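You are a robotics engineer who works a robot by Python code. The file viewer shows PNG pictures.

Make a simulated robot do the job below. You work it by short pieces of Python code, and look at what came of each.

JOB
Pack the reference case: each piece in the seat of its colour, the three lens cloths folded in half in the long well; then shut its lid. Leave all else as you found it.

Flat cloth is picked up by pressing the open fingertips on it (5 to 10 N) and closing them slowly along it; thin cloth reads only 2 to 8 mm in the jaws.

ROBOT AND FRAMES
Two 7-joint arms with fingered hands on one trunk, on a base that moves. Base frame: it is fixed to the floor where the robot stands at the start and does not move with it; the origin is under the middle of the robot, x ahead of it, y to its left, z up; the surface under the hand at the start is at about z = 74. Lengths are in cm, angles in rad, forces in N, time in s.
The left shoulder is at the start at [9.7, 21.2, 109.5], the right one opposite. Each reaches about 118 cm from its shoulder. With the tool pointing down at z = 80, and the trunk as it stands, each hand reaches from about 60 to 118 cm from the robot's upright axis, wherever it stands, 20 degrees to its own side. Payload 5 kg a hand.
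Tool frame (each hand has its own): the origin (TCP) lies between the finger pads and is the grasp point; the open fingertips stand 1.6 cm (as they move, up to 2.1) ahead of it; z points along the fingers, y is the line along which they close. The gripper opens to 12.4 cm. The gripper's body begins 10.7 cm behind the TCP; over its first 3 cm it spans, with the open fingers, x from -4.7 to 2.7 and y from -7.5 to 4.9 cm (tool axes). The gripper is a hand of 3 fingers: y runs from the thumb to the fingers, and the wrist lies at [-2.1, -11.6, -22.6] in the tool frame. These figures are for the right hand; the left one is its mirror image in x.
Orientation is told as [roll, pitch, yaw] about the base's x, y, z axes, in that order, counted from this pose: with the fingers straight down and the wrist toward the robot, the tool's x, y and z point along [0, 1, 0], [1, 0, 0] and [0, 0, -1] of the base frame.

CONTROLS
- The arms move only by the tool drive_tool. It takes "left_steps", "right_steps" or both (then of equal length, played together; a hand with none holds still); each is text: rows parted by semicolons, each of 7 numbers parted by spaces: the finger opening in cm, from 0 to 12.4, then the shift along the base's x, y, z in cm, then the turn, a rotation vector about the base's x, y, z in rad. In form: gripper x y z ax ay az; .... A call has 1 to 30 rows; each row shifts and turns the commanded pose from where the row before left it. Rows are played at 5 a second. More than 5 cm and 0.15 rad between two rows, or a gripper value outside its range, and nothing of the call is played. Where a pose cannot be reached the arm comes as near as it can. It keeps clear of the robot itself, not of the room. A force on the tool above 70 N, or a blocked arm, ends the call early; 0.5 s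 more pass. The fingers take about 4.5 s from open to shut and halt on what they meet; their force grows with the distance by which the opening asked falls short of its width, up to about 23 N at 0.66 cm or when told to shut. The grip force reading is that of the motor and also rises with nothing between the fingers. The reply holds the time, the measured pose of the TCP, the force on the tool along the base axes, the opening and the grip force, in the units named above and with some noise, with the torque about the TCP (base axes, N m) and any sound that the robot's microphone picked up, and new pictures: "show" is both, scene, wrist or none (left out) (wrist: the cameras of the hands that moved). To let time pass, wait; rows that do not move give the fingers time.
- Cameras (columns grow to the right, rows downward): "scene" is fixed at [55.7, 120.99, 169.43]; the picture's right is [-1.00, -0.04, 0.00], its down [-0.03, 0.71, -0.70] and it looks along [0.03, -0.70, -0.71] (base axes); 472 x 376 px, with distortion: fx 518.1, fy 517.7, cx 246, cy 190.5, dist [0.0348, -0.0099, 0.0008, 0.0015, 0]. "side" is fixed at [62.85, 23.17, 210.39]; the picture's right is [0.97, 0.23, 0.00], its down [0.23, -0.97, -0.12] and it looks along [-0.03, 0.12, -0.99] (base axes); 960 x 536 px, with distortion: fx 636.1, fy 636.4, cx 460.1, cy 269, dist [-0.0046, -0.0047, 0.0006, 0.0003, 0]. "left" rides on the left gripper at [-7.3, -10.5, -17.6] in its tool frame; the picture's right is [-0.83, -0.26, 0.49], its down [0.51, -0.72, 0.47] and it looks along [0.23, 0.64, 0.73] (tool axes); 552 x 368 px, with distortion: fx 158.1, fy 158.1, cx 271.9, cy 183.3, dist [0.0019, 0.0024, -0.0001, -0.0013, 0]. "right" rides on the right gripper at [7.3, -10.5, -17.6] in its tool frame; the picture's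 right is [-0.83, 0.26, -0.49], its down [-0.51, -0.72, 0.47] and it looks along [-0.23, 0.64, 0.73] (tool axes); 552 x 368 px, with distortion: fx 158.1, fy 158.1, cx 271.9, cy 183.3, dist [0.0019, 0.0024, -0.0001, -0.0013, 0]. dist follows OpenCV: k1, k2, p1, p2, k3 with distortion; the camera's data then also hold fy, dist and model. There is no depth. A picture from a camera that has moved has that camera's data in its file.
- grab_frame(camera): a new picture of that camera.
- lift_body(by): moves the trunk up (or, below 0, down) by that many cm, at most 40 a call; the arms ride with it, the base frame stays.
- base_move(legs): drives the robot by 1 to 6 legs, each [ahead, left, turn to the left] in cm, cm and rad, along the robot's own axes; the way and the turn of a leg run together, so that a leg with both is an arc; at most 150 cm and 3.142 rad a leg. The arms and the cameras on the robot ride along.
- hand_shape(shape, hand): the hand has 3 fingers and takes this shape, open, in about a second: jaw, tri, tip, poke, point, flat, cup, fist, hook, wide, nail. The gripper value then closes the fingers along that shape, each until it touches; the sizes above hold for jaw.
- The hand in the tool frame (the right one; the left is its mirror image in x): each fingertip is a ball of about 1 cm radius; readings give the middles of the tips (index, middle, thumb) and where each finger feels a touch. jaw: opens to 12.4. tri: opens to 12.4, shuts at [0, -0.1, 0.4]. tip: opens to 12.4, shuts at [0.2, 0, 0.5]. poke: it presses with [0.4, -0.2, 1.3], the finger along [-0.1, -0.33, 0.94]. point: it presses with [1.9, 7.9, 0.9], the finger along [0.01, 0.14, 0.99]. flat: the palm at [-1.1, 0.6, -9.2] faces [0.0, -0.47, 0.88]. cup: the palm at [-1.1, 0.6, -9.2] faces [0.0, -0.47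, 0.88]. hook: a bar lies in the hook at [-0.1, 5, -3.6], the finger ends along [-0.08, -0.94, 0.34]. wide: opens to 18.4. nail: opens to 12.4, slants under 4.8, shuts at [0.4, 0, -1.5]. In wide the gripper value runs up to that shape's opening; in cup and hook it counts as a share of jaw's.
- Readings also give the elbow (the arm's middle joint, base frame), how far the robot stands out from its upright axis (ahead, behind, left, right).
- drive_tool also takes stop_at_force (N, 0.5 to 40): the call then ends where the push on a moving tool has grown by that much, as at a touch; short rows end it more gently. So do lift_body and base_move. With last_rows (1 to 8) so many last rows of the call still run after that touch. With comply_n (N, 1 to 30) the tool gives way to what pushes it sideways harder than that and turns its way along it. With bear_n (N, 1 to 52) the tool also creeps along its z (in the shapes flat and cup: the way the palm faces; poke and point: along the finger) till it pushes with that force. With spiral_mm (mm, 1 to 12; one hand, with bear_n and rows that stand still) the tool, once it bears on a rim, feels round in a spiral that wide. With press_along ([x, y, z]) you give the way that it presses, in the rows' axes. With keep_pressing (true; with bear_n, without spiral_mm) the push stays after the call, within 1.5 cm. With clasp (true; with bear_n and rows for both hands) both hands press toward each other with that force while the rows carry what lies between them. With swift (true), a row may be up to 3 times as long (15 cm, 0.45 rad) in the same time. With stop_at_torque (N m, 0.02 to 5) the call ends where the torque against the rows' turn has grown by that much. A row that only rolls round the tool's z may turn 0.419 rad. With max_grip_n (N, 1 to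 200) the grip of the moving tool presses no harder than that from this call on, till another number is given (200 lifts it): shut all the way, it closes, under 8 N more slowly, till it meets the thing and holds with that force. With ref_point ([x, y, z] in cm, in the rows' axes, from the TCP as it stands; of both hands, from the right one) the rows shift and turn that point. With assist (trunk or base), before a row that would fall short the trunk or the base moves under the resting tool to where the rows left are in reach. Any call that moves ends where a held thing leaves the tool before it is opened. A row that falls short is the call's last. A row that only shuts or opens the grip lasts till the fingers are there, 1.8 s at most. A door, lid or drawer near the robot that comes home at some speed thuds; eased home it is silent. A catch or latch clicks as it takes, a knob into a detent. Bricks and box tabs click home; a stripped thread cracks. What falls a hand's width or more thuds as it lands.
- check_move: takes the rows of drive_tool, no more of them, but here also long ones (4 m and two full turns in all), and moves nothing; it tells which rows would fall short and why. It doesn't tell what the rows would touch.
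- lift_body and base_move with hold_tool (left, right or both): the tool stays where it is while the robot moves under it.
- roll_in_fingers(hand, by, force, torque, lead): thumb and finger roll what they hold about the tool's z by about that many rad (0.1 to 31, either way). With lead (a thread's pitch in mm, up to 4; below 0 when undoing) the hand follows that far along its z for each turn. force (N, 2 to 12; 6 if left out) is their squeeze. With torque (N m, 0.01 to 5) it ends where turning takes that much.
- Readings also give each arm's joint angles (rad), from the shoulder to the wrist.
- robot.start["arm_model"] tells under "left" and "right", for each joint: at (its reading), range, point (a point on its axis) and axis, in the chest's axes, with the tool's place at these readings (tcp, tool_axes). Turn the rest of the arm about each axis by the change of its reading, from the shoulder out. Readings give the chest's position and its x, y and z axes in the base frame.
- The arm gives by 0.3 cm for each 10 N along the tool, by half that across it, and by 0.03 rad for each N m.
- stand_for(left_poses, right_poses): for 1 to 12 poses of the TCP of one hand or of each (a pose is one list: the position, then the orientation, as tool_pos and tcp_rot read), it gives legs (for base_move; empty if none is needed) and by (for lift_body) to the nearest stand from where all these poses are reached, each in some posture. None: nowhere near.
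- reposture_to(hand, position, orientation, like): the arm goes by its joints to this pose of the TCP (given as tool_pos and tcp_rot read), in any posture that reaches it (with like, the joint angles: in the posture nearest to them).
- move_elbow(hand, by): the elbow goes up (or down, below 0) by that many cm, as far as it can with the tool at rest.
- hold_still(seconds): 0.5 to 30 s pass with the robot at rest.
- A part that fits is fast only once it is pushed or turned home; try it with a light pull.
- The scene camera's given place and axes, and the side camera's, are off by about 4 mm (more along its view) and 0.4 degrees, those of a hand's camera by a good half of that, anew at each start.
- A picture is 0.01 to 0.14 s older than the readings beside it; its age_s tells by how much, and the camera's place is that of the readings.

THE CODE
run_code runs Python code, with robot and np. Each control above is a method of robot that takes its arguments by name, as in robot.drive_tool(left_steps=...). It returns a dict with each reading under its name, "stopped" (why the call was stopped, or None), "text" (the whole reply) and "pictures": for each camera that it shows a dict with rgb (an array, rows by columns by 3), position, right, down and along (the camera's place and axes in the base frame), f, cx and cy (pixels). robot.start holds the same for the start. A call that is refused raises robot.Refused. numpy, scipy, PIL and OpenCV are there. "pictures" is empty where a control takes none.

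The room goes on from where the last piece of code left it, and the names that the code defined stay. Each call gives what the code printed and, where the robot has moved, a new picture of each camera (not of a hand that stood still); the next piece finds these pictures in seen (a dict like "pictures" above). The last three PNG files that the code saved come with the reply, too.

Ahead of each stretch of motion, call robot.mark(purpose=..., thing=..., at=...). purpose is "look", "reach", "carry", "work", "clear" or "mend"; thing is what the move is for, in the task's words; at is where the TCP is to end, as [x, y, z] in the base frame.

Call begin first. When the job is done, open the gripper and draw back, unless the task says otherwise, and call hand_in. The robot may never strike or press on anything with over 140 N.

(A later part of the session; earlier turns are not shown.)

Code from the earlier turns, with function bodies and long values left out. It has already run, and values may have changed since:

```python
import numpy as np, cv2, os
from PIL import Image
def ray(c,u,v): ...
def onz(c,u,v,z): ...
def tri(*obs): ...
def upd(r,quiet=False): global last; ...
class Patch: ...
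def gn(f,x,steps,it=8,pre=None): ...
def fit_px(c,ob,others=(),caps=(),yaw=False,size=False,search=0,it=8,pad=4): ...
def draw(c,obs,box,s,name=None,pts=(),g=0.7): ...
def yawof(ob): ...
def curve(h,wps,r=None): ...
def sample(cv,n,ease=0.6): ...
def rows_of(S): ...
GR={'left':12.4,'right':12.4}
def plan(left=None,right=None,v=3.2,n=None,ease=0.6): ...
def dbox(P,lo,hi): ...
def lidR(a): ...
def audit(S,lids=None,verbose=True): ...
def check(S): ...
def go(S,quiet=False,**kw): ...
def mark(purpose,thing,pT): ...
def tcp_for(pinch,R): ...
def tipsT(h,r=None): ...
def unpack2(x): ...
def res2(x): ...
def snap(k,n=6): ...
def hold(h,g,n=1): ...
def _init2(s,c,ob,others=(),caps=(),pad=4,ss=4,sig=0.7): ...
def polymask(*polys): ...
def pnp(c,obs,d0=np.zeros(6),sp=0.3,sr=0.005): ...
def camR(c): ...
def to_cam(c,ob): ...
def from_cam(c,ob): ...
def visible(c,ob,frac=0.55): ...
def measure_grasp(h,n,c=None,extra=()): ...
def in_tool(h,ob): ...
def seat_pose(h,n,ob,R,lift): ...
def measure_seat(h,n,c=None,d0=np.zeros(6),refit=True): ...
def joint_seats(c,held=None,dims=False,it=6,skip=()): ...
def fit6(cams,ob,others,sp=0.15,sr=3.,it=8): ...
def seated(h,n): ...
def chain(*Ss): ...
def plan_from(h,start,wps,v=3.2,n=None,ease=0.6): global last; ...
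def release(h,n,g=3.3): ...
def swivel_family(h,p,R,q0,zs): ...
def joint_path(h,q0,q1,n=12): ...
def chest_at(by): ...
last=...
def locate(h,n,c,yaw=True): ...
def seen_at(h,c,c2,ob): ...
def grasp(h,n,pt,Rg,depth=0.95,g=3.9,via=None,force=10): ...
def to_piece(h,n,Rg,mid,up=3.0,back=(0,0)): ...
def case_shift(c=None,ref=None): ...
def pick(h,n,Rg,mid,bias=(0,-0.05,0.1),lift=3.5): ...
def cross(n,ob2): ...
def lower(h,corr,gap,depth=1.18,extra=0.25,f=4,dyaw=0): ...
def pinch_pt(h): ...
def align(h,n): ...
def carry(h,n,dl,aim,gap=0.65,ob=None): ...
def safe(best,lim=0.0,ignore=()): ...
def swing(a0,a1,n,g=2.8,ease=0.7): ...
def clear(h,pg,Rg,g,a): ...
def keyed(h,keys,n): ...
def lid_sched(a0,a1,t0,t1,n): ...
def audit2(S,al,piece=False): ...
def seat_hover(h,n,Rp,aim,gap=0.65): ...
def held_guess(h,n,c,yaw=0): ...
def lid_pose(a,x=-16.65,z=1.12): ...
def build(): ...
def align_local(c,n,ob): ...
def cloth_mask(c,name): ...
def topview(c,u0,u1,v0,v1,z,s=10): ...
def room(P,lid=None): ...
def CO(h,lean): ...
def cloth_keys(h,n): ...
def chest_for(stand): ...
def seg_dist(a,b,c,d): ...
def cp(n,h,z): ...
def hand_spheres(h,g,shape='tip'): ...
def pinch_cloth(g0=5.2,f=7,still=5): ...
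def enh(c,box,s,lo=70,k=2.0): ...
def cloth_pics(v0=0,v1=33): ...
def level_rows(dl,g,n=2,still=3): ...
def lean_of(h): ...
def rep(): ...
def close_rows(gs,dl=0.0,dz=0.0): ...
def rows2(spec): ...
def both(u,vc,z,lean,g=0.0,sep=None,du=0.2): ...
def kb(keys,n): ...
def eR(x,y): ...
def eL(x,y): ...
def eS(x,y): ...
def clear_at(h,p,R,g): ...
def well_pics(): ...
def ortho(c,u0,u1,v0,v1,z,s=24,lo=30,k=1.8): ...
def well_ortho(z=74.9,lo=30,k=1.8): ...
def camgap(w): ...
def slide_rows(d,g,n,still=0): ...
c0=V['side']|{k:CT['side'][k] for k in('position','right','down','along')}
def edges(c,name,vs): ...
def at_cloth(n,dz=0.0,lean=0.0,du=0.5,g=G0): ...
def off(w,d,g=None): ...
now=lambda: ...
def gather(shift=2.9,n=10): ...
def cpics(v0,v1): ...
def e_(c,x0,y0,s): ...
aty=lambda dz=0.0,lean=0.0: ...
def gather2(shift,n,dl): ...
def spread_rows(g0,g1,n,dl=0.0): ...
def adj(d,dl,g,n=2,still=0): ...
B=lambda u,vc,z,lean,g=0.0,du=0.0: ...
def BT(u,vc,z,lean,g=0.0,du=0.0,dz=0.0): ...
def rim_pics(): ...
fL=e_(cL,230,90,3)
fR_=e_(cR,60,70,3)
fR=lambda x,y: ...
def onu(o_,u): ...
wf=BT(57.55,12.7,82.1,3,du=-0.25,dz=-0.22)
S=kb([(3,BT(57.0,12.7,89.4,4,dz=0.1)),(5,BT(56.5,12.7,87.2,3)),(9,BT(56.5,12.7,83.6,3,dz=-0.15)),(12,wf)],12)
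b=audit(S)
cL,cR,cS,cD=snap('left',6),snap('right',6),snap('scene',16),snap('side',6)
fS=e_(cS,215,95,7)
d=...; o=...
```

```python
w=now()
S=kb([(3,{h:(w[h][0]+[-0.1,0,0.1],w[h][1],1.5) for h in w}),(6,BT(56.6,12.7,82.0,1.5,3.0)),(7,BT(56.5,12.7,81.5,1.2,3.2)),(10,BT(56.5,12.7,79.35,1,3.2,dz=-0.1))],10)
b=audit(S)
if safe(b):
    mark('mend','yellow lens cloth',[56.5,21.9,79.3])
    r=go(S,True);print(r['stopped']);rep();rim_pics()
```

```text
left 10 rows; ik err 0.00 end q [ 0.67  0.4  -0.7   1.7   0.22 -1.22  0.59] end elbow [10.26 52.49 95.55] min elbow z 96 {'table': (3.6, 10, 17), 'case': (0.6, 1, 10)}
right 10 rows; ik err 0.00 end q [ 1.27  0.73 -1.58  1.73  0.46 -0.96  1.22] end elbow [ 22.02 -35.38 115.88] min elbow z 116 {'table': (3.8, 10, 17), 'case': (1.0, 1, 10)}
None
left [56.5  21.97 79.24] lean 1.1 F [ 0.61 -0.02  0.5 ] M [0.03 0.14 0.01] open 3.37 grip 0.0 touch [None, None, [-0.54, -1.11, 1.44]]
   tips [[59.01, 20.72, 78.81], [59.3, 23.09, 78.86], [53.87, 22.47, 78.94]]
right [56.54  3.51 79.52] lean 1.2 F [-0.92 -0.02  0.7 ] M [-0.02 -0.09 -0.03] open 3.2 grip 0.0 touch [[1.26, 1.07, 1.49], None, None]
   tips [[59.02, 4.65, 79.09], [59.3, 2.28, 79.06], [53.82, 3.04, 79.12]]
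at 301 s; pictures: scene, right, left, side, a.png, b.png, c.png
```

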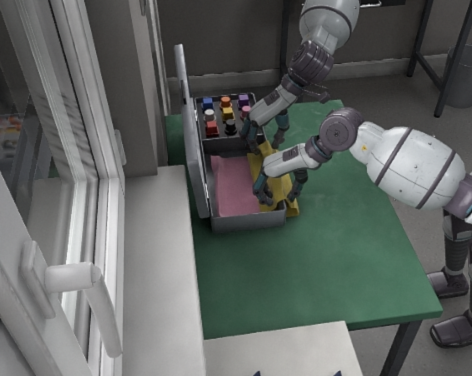

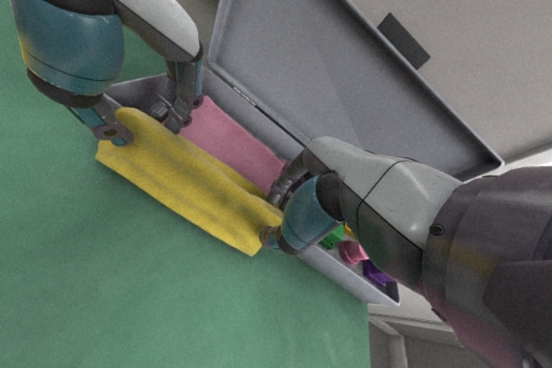

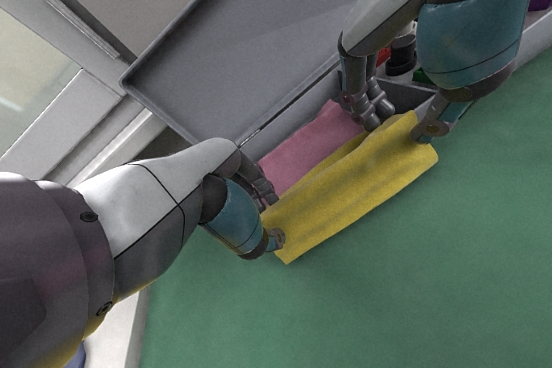

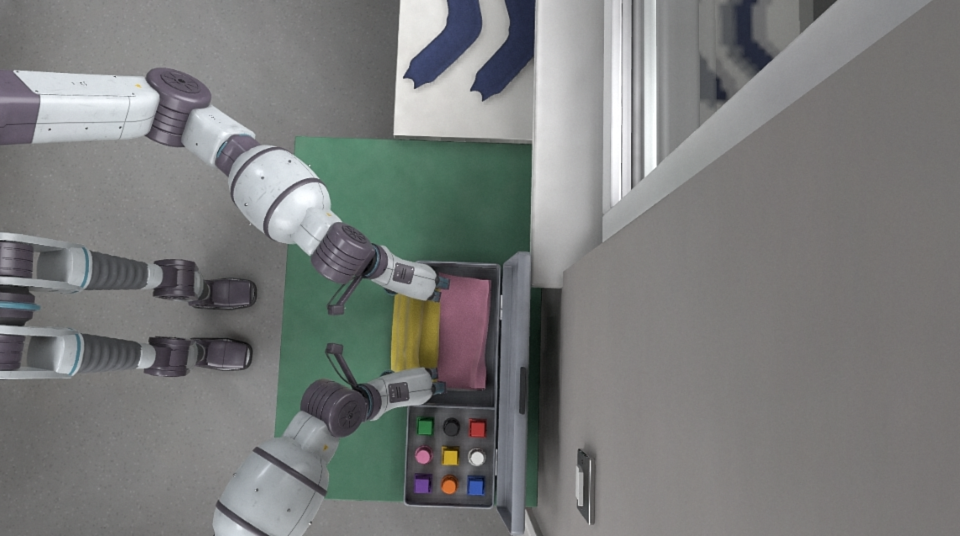

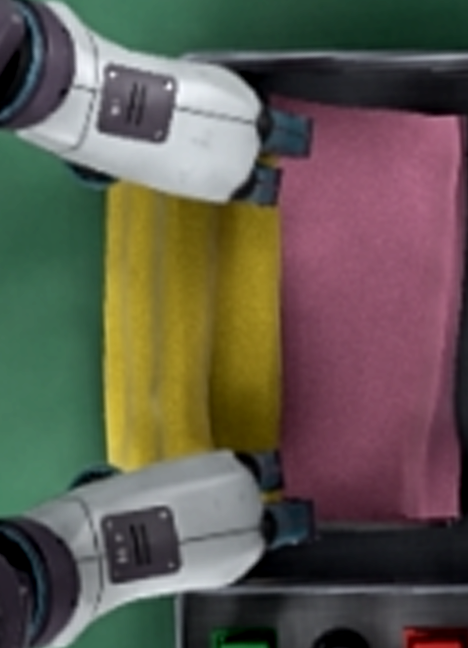

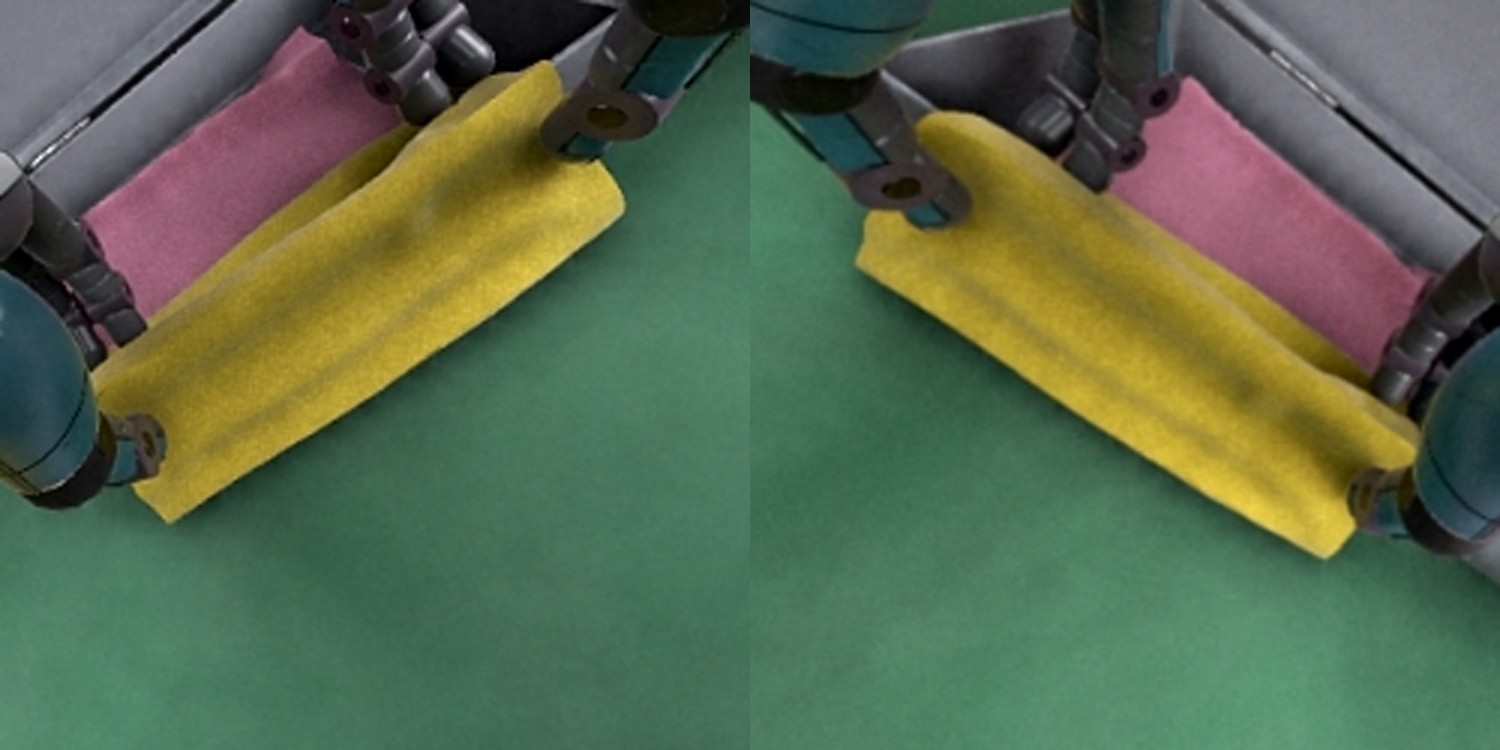

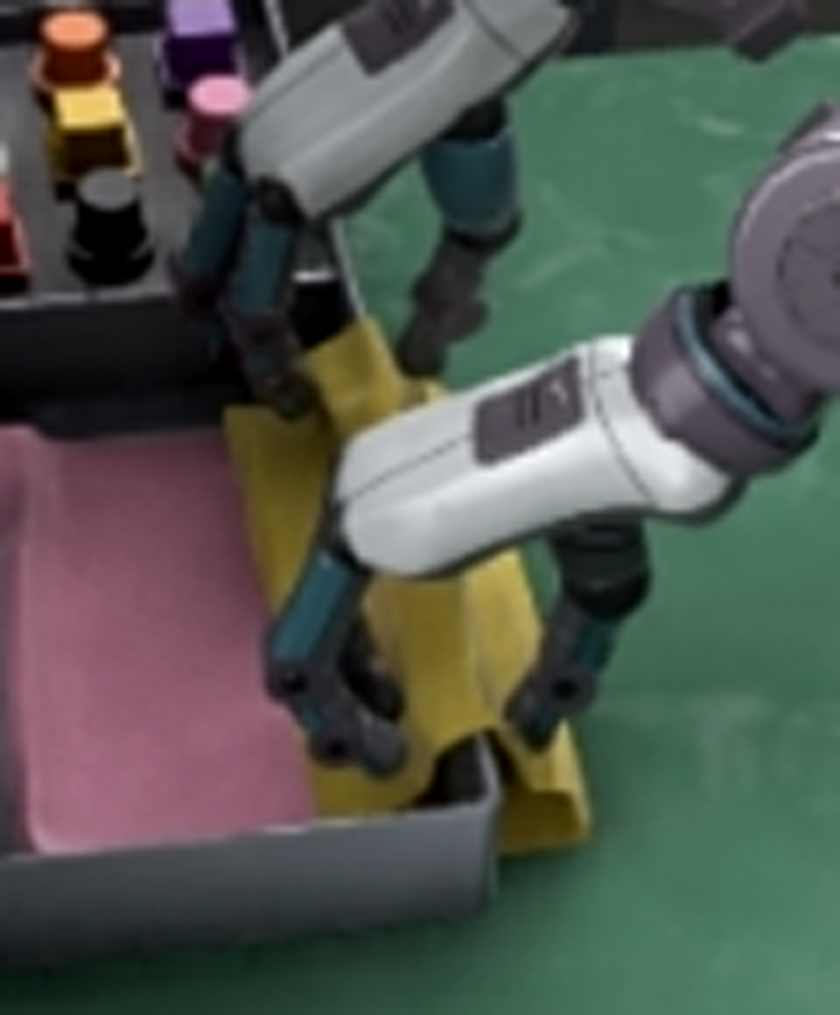

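```python
rows='; '.join(['0 0 0 0 0 0 0']*3)
r=robot.drive_tool(left_steps=rows,right_steps=rows,max_grip_n=4);GR.update(left=0.0,right=0.0);upd(r,True);print(r['stopped']);rep();rim_pics()
```

```text
None
left [56.52 21.97 79.3 ] lean 1.1 F [ 3.06 -0.5   2.5 ] M [0.01 0.12 0.03] open 0.0 grip 3.9 touch [None, None, [0.17, -0.7, 0.55]]
   tips [[57.19, 20.97, 78.65], [57.33, 23.5, 78.89], [54.83, 22.08, 78.9]]
right [56.52  3.51 79.54] lean 1.2 F [-0.65 -0.18  2.  ] M [-0.01 -0.07 -0.08] open 0.0 grip 4.1 touch [[0.97, -0.12, 0.54], None, [-0.08, -0.68, 0.51]]
   tips [[57.23, 4.46, 78.95], [57.32, 1.98, 79.04], [54.92, 3.36, 78.98]]
at 303 s; pictures: scene, right, left, side, a.png, b.png, c.png
```

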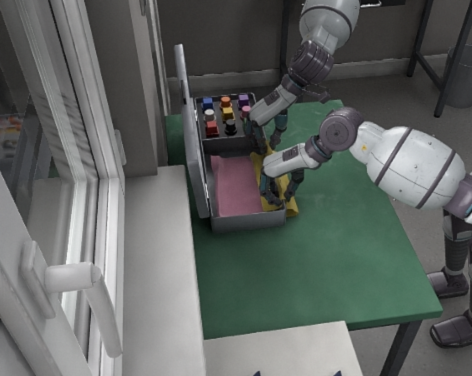

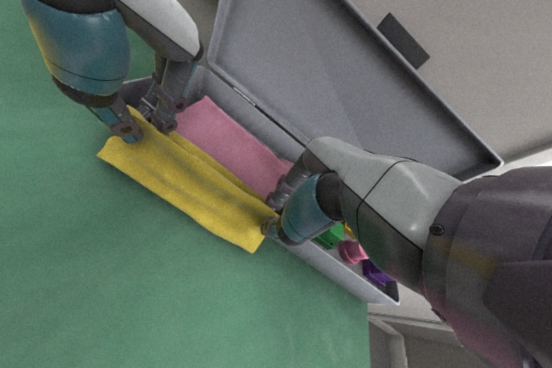

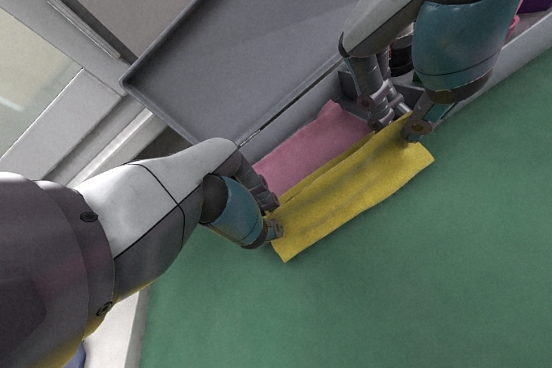

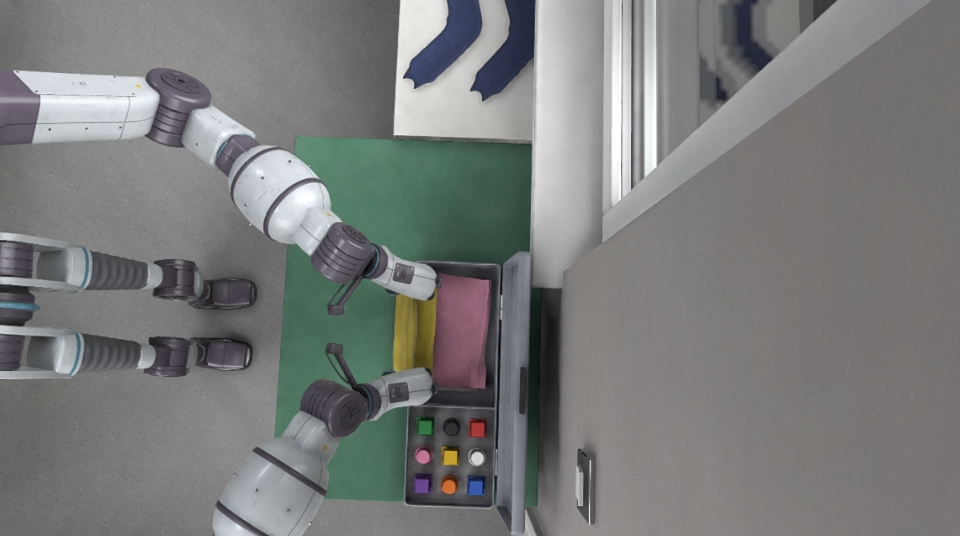

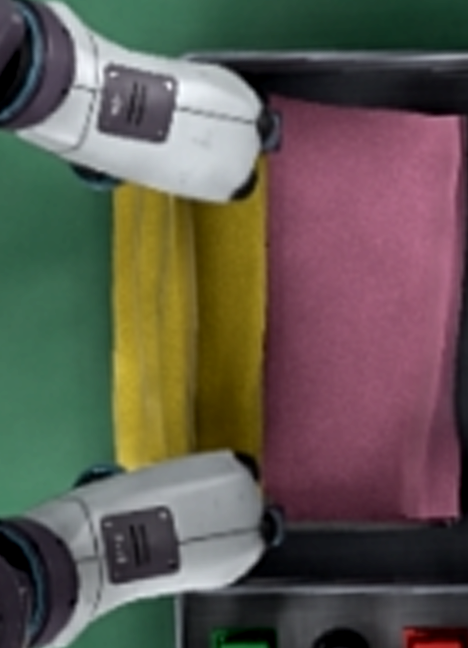

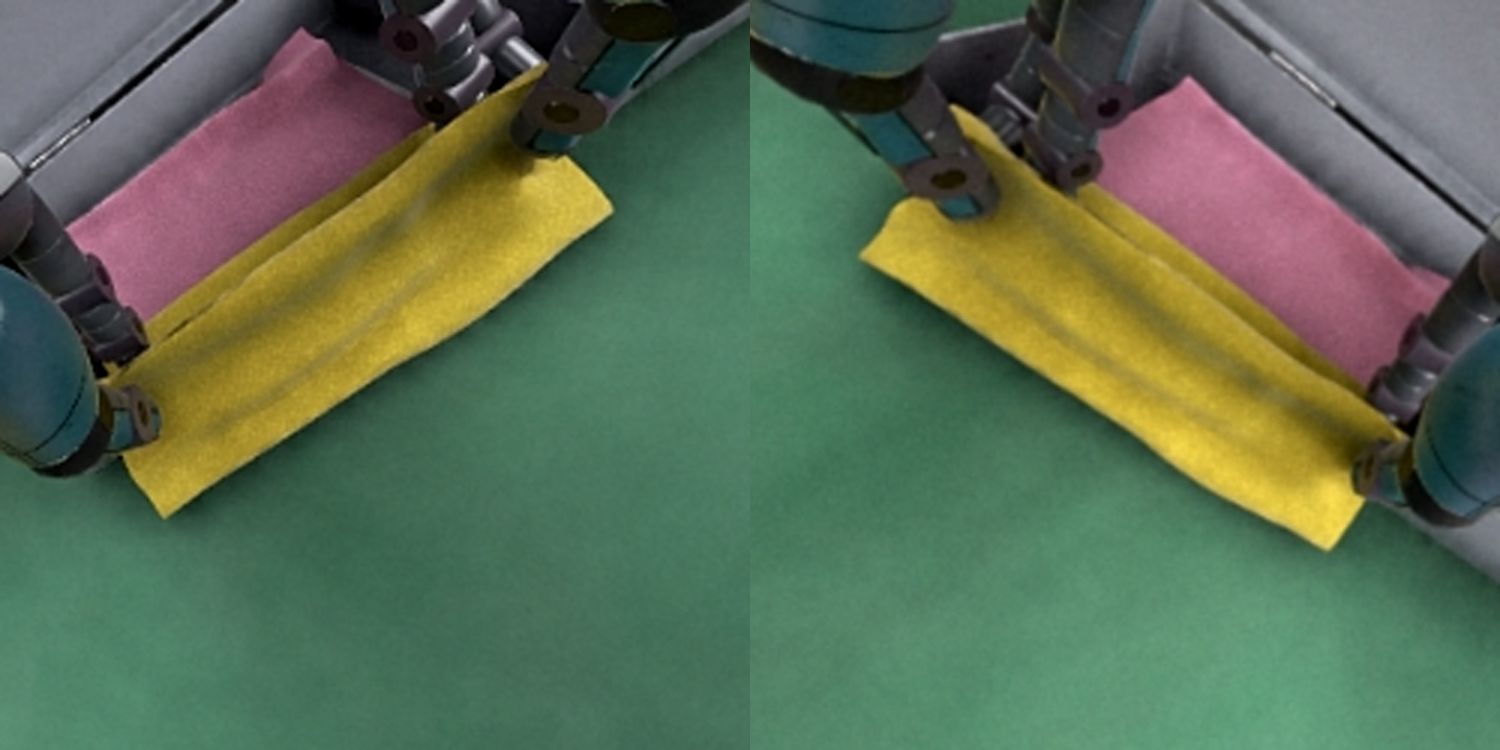

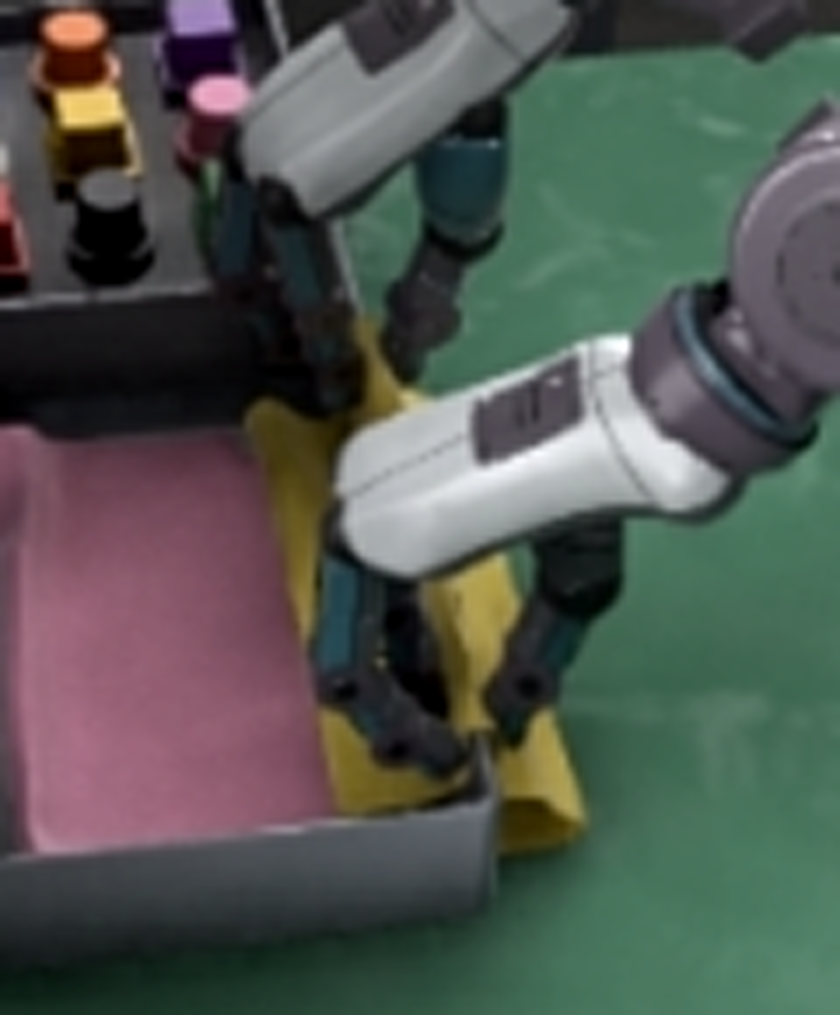

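```python
rows='; '.join(['0 0 0 0.35 0 0 0']*8)
r=robot.drive_tool(left_steps=rows,right_steps=rows,stop_at_force=8);upd(r,True);print(r['stopped']);rep();rim_pics()
```

```text
None
left [56.49 21.93 81.99] lean 1.1 F [0.76 0.26 0.3 ] M [-0.06  0.14 -0.06] open 0.0 grip 3.9 touch [None, None, [0.17, -0.7, 0.55]]
   tips [[56.8, 21.06, 81.5], [56.9, 23.55, 81.62], [55.05, 22.16, 81.61]]
right [56.49  3.55 82.25] lean 1.2 F [-0.69  0.13  0.7 ] M [-0.04 -0.03 -0.03] open 0.0 grip 3.5 touch [[0.97, -0.12, 0.54], None, [-0.08, -0.68, 0.51]]
   tips [[56.89, 4.48, 81.76], [57.11, 1.99, 81.87], [55.2, 3.35, 81.78]]
at 306 s; pictures: scene, right, left, side, a.png, b.png, c.png
```

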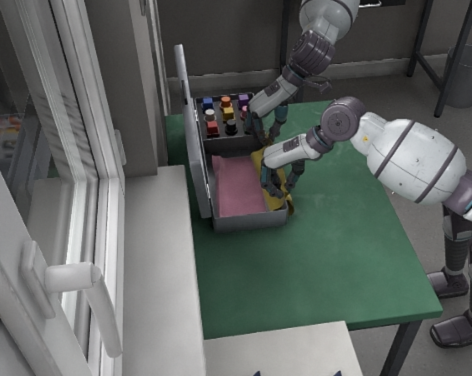

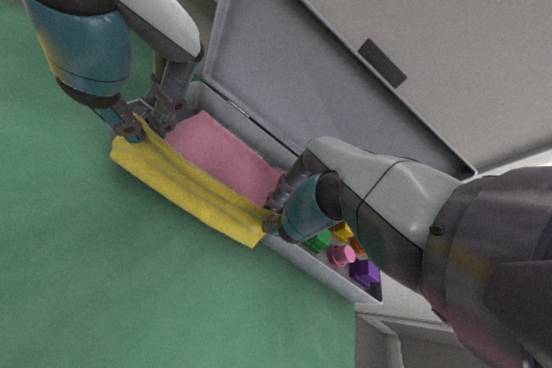

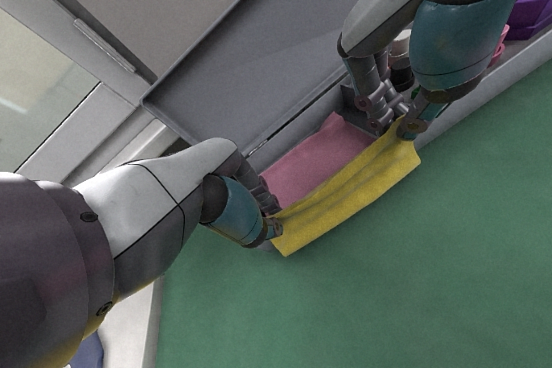

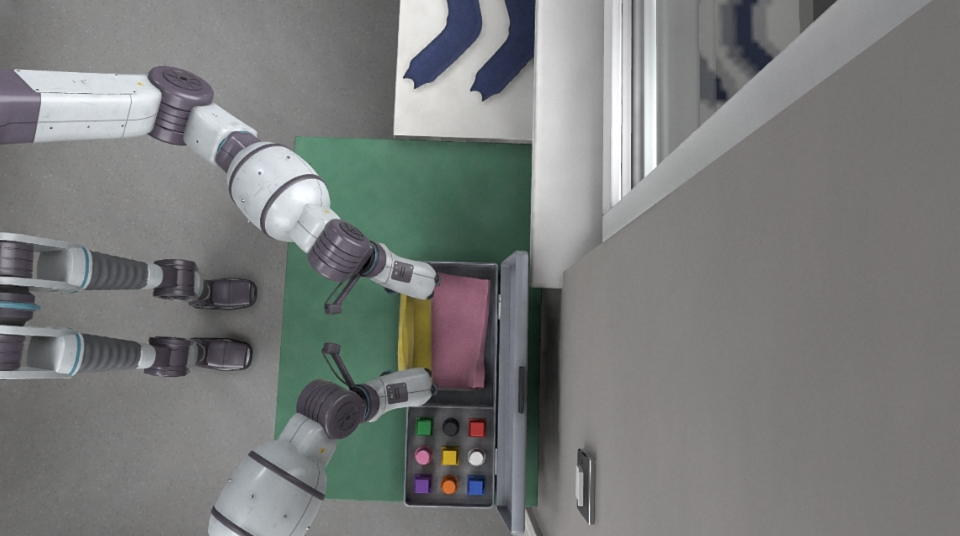

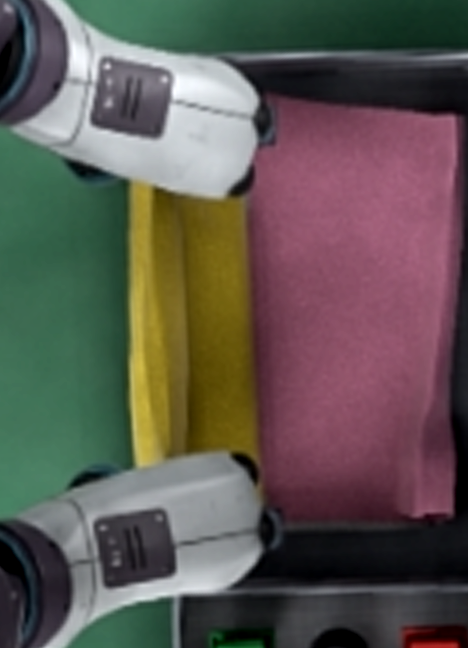

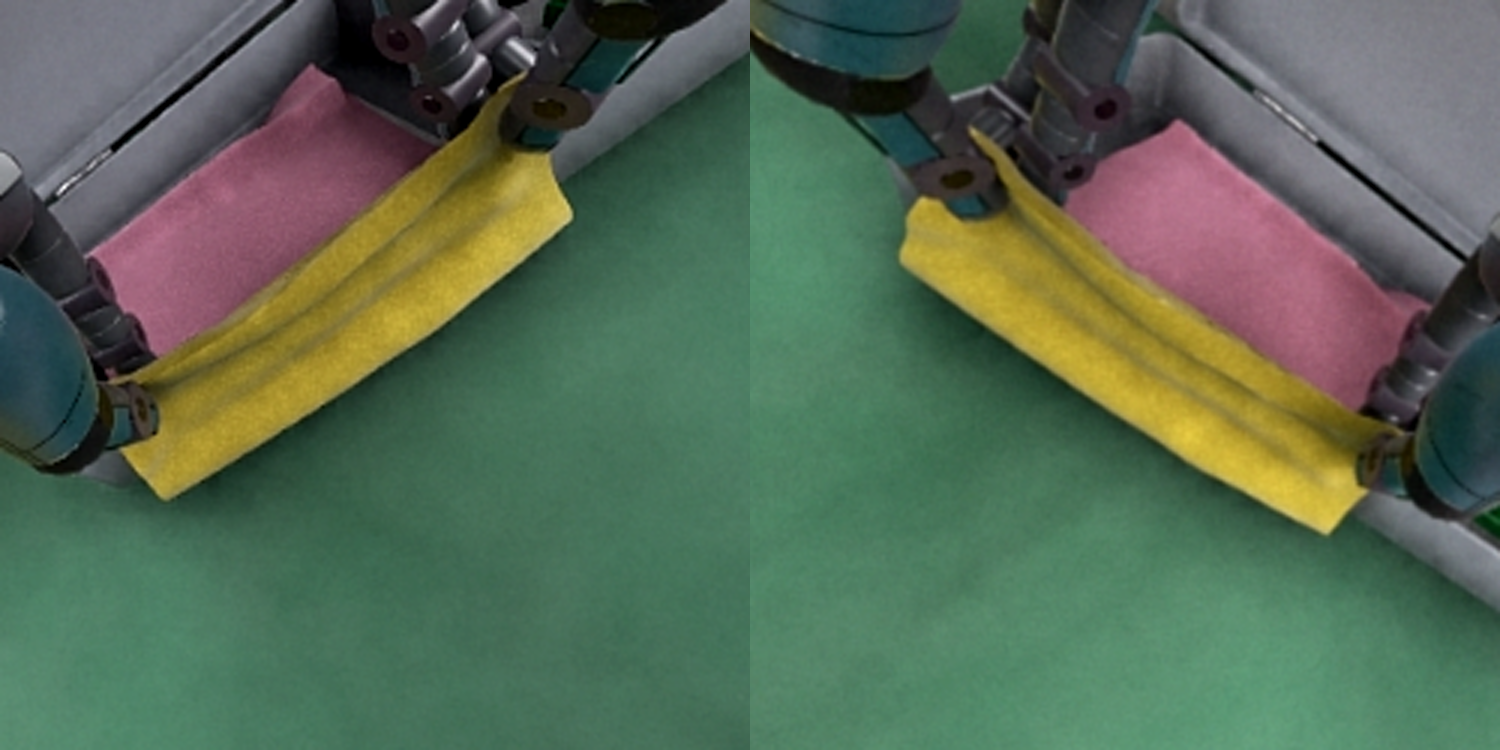

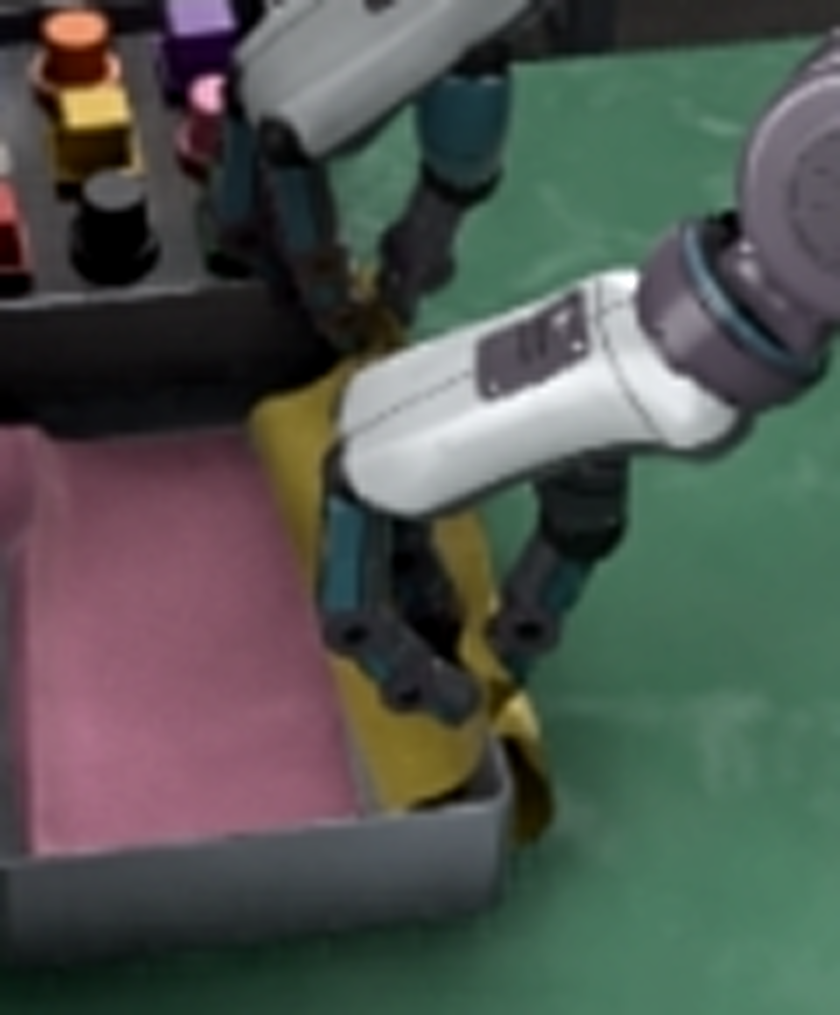

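```python
print([l for l in last['text'].split('\n') if 'sound' in l or 'hear' in l], r.get('sound'), [k for k in r if 'sound' in k])
w=now();SEP=w['left'][0][1]-w['right'][0][1]
S=kb([(5,BT(56.5,12.75,89.0,3)),(9,BT(56.9,12.8,94.0,6)),(12,BT(58.8,12.9,94.0,8))],12)
b=audit(S)
if safe(b):
    mark('carry','yellow lens cloth',[68.4,22.1,79.8])
    r=go(S,True,max_grip_n=7);print(r['stopped']);rep();rim_pics()
```

```text
[] None []
left 12 rows; ik err 0.00 end q [ 0.77  0.42 -0.66  1.87  0.24 -1.37  0.6 ] end elbow [14.24 53.77 98.65] min elbow z 96 {'case': (0.8, 0, 13)}
right 12 rows; ik err 0.00 end q [ 1.42  0.8  -1.53  1.9   0.5  -1.08  1.22] end elbow [ 22.64 -37.82 121.95] min elbow z 118 {'case': (1.0, 0, 13)}
None
left [58.75 22.11 94.01] lean 7.8 F [ 0.35 -0.27 -0.1 ] M [ 0.01  0.07 -0.01] open 0.0 grip 7.3 touch [None, None, [0.17, -0.7, 0.55]]
   tips [[58.88, 21.16, 93.57], [59.1, 23.78, 93.66], [57.48, 22.3, 93.39]]
right [58.88  3.71 93.96] lean 7.6 F [-0.96  0.29 -0.1 ] M [-0.01 -0.14 -0.04] open 0.0 grip 6.6 touch [[0.97, -0.12, 0.54], None, [-0.08, -0.68, 0.51]]
   tips [[59.33, 4.63, 93.51], [59.54, 2.15, 93.66], [57.74, 3.46, 93.45]]
at 309 s; pictures: scene, right, left, side, a.png, b.png, c.png
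```

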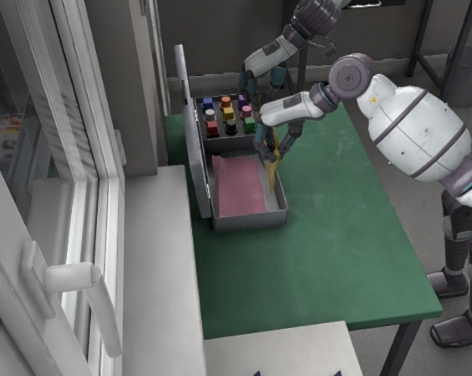

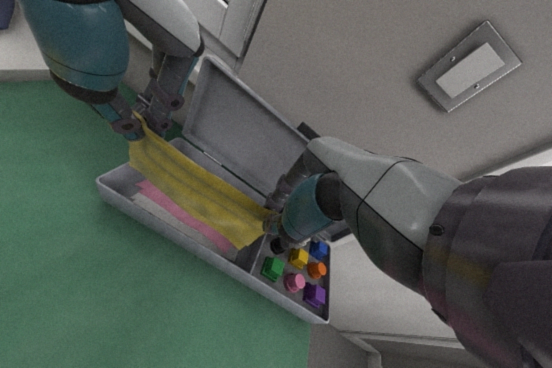

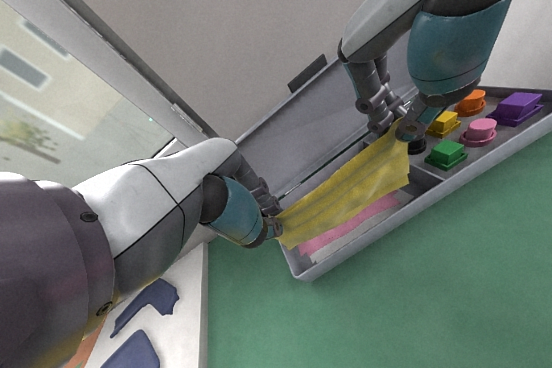

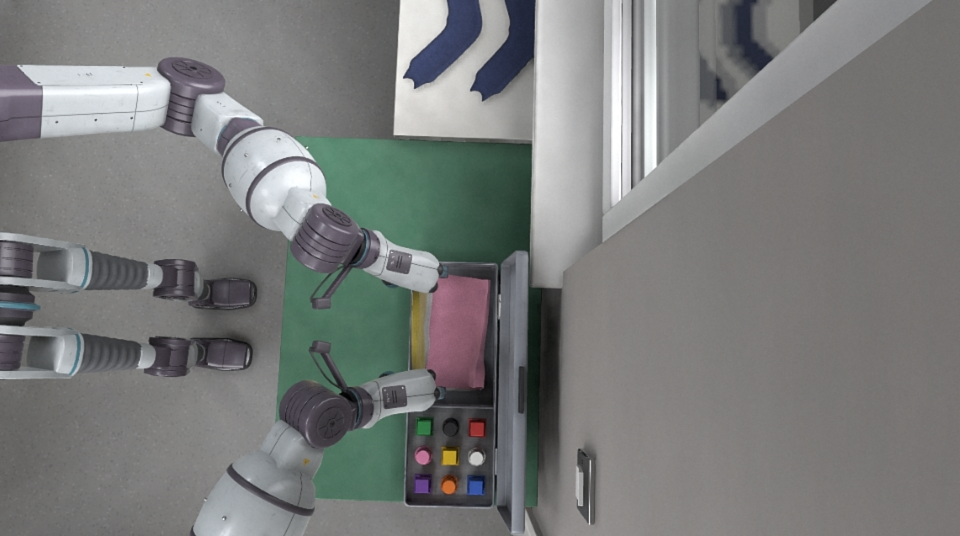

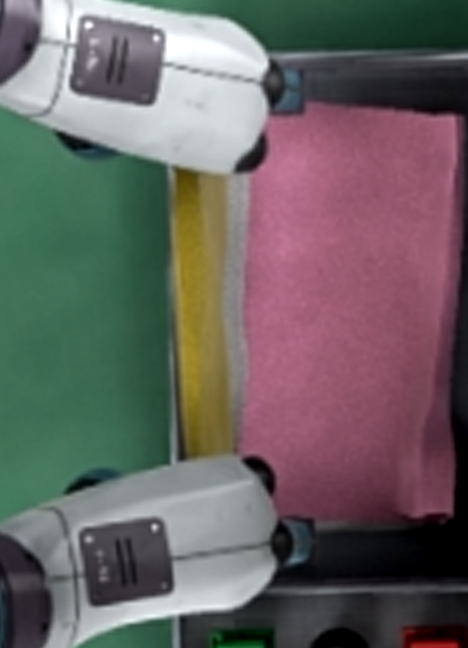

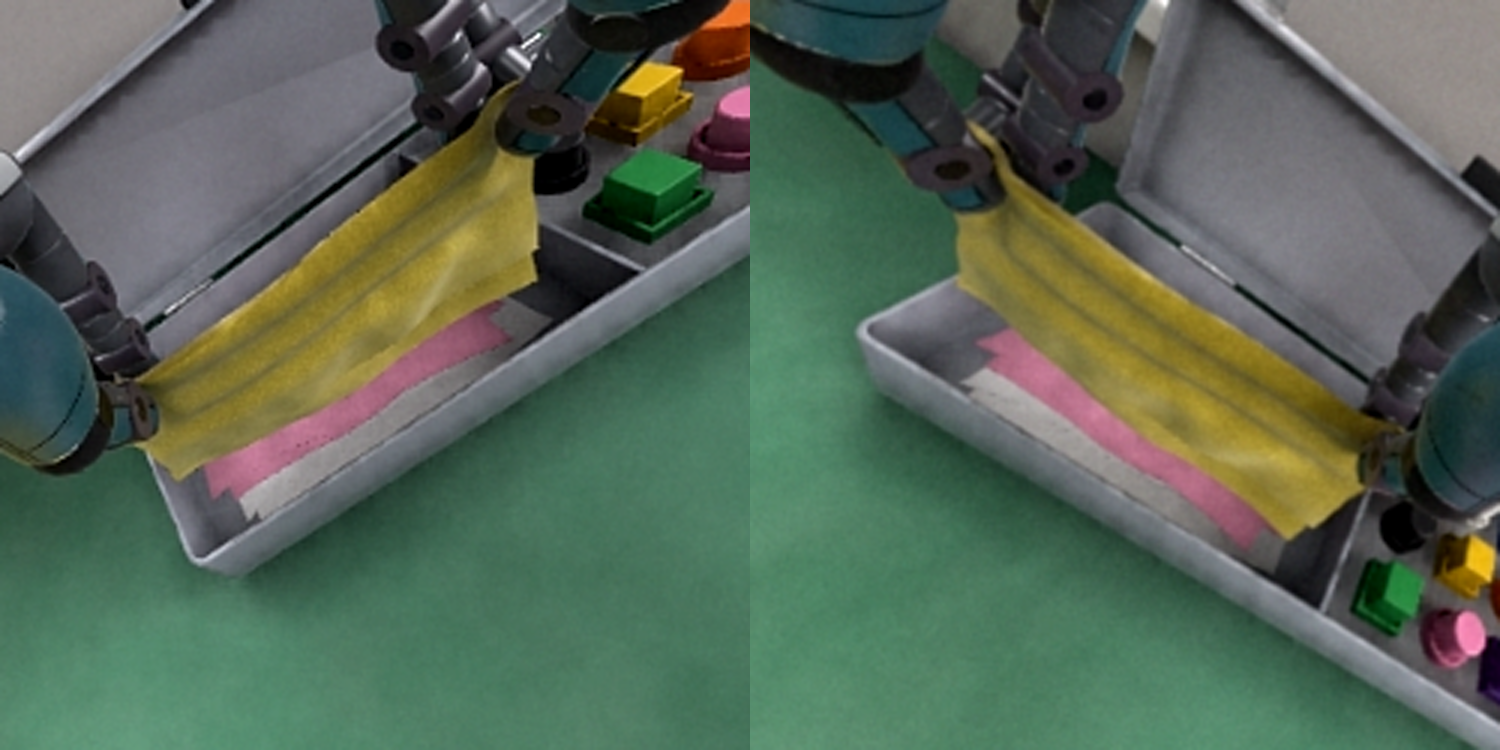

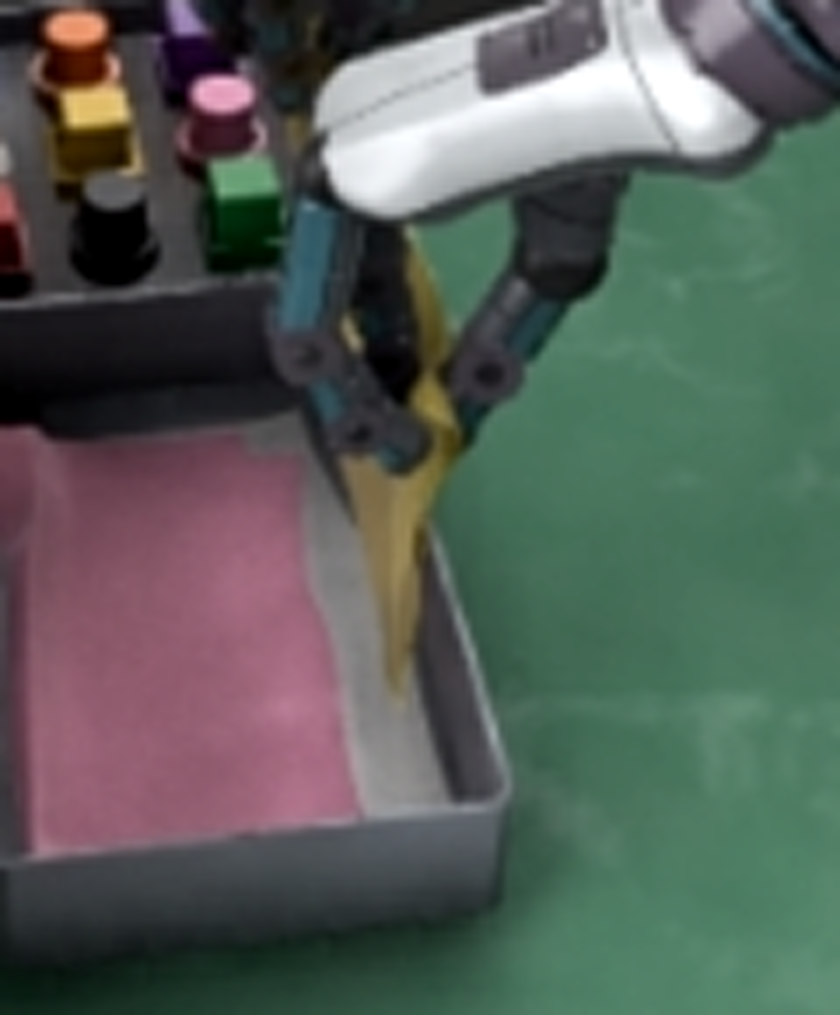

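```python
cL,cR,cS,cD=snap('left',4),snap('right',4),snap('scene',6),snap('side',10)
fL=e_(cL,230,90,3);fR_=e_(cR,60,70,3);fR=lambda x,y:fR_(x-750,y);fS=e_(cS,215,95,7)
print('near-left',tri(fL(180,480),fR(960,287),fS(400,705)))
print('near-right',tri(fL(538,280),fR(1287,540)),'far-right',tri(fL(540,248),fR(1308,527)))
print('case corner',tri(fL(198,560),fR(862,328),fS(505,797)))
Image.fromarray(np.hstack([ortho(c,53,81,-24,31,80.0,18,20,1.5) for c in (c0,cD)])).save('a.png')
```

```text
near-left (array([59.21, 25.26, 83.09]), [0.11, 0.1, 0.08])
near-right (array([56.98,  3.51, 84.17]), [0.2, 0.2]) far-right (array([56.96,  3.45, 86.76]), [0.18, 0.18])
case corner (array([55.95, 27.25, 80.19]), [0.17, 0.18, 0.14])
at 309 s; pictures: a.png
```

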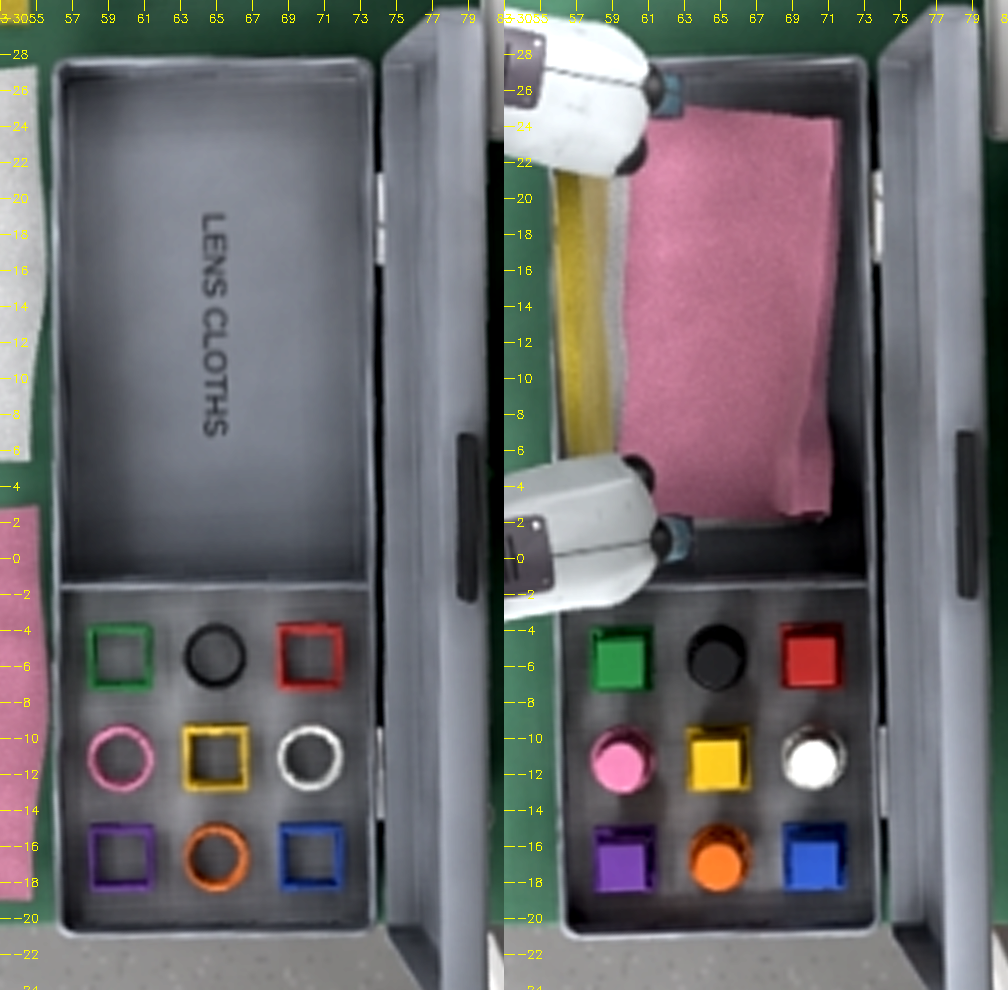

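```python
S=kb([(3,BT(58.8,12.8,89.8,8,du=-0.1)),(6,BT(58.9,12.8,85.8,8,du=-0.1)),(8,BT(61.1,12.8,84.7,9)),(11,BT(64.2,12.8,82.8,11)),(13,BT(66.5,12.8,81.1,12)),(16,BT(68.3,12.8,79.6,12))],16)
b=audit(S)
if safe(b):
    r=go(S,True);print(r['stopped']);rep();well_pics()
```

```text
left 16 rows; ik err 0.00 end q [ 0.78  0.32 -0.71  1.44  0.13 -0.94  0.58] end elbow [15.2  49.27 97.38] min elbow z 97 {'table': (3.9, 16, 10), 'case': (2.1, 16, 18), 'lid': (2.4, 16, 18)}
right 16 rows; ik err 0.00 end q [ 1.27  0.62 -1.55  1.46  0.29 -0.79  1.25] end elbow [ 24.75 -30.89 114.67] min elbow z 115 {'table': (3.9, 16, 10), 'case': (2.1, 16, 18), 'lid': (2.4, 16, 18)}
None
left [68.38 21.96 79.66] lean 12.1 F [ 0.67 -0.23  0.1 ] M [ 0.03  0.1  -0.01] open 0.0 grip 6.7 touch [None, None, [0.17, -0.7, 0.55]]
   tips [[68.54, 21.01, 79.23], [68.74, 23.62, 79.34], [67.16, 22.14, 78.95]]
right [68.31  3.65 79.69] lean 12.0 F [-0.61  0.53  0.4 ] M [-0.09 -0.04 -0.09] open 0.0 grip 6.8 touch [[0.97, -0.12, 0.54], None, [-0.08, -0.68, 0.51]]
   tips [[68.78, 4.58, 79.28], [69.01, 2.1, 79.43], [67.22, 3.4, 79.09]]
at 313 s; pictures: scene, right, left, side, a.png, b.png, c.png
```

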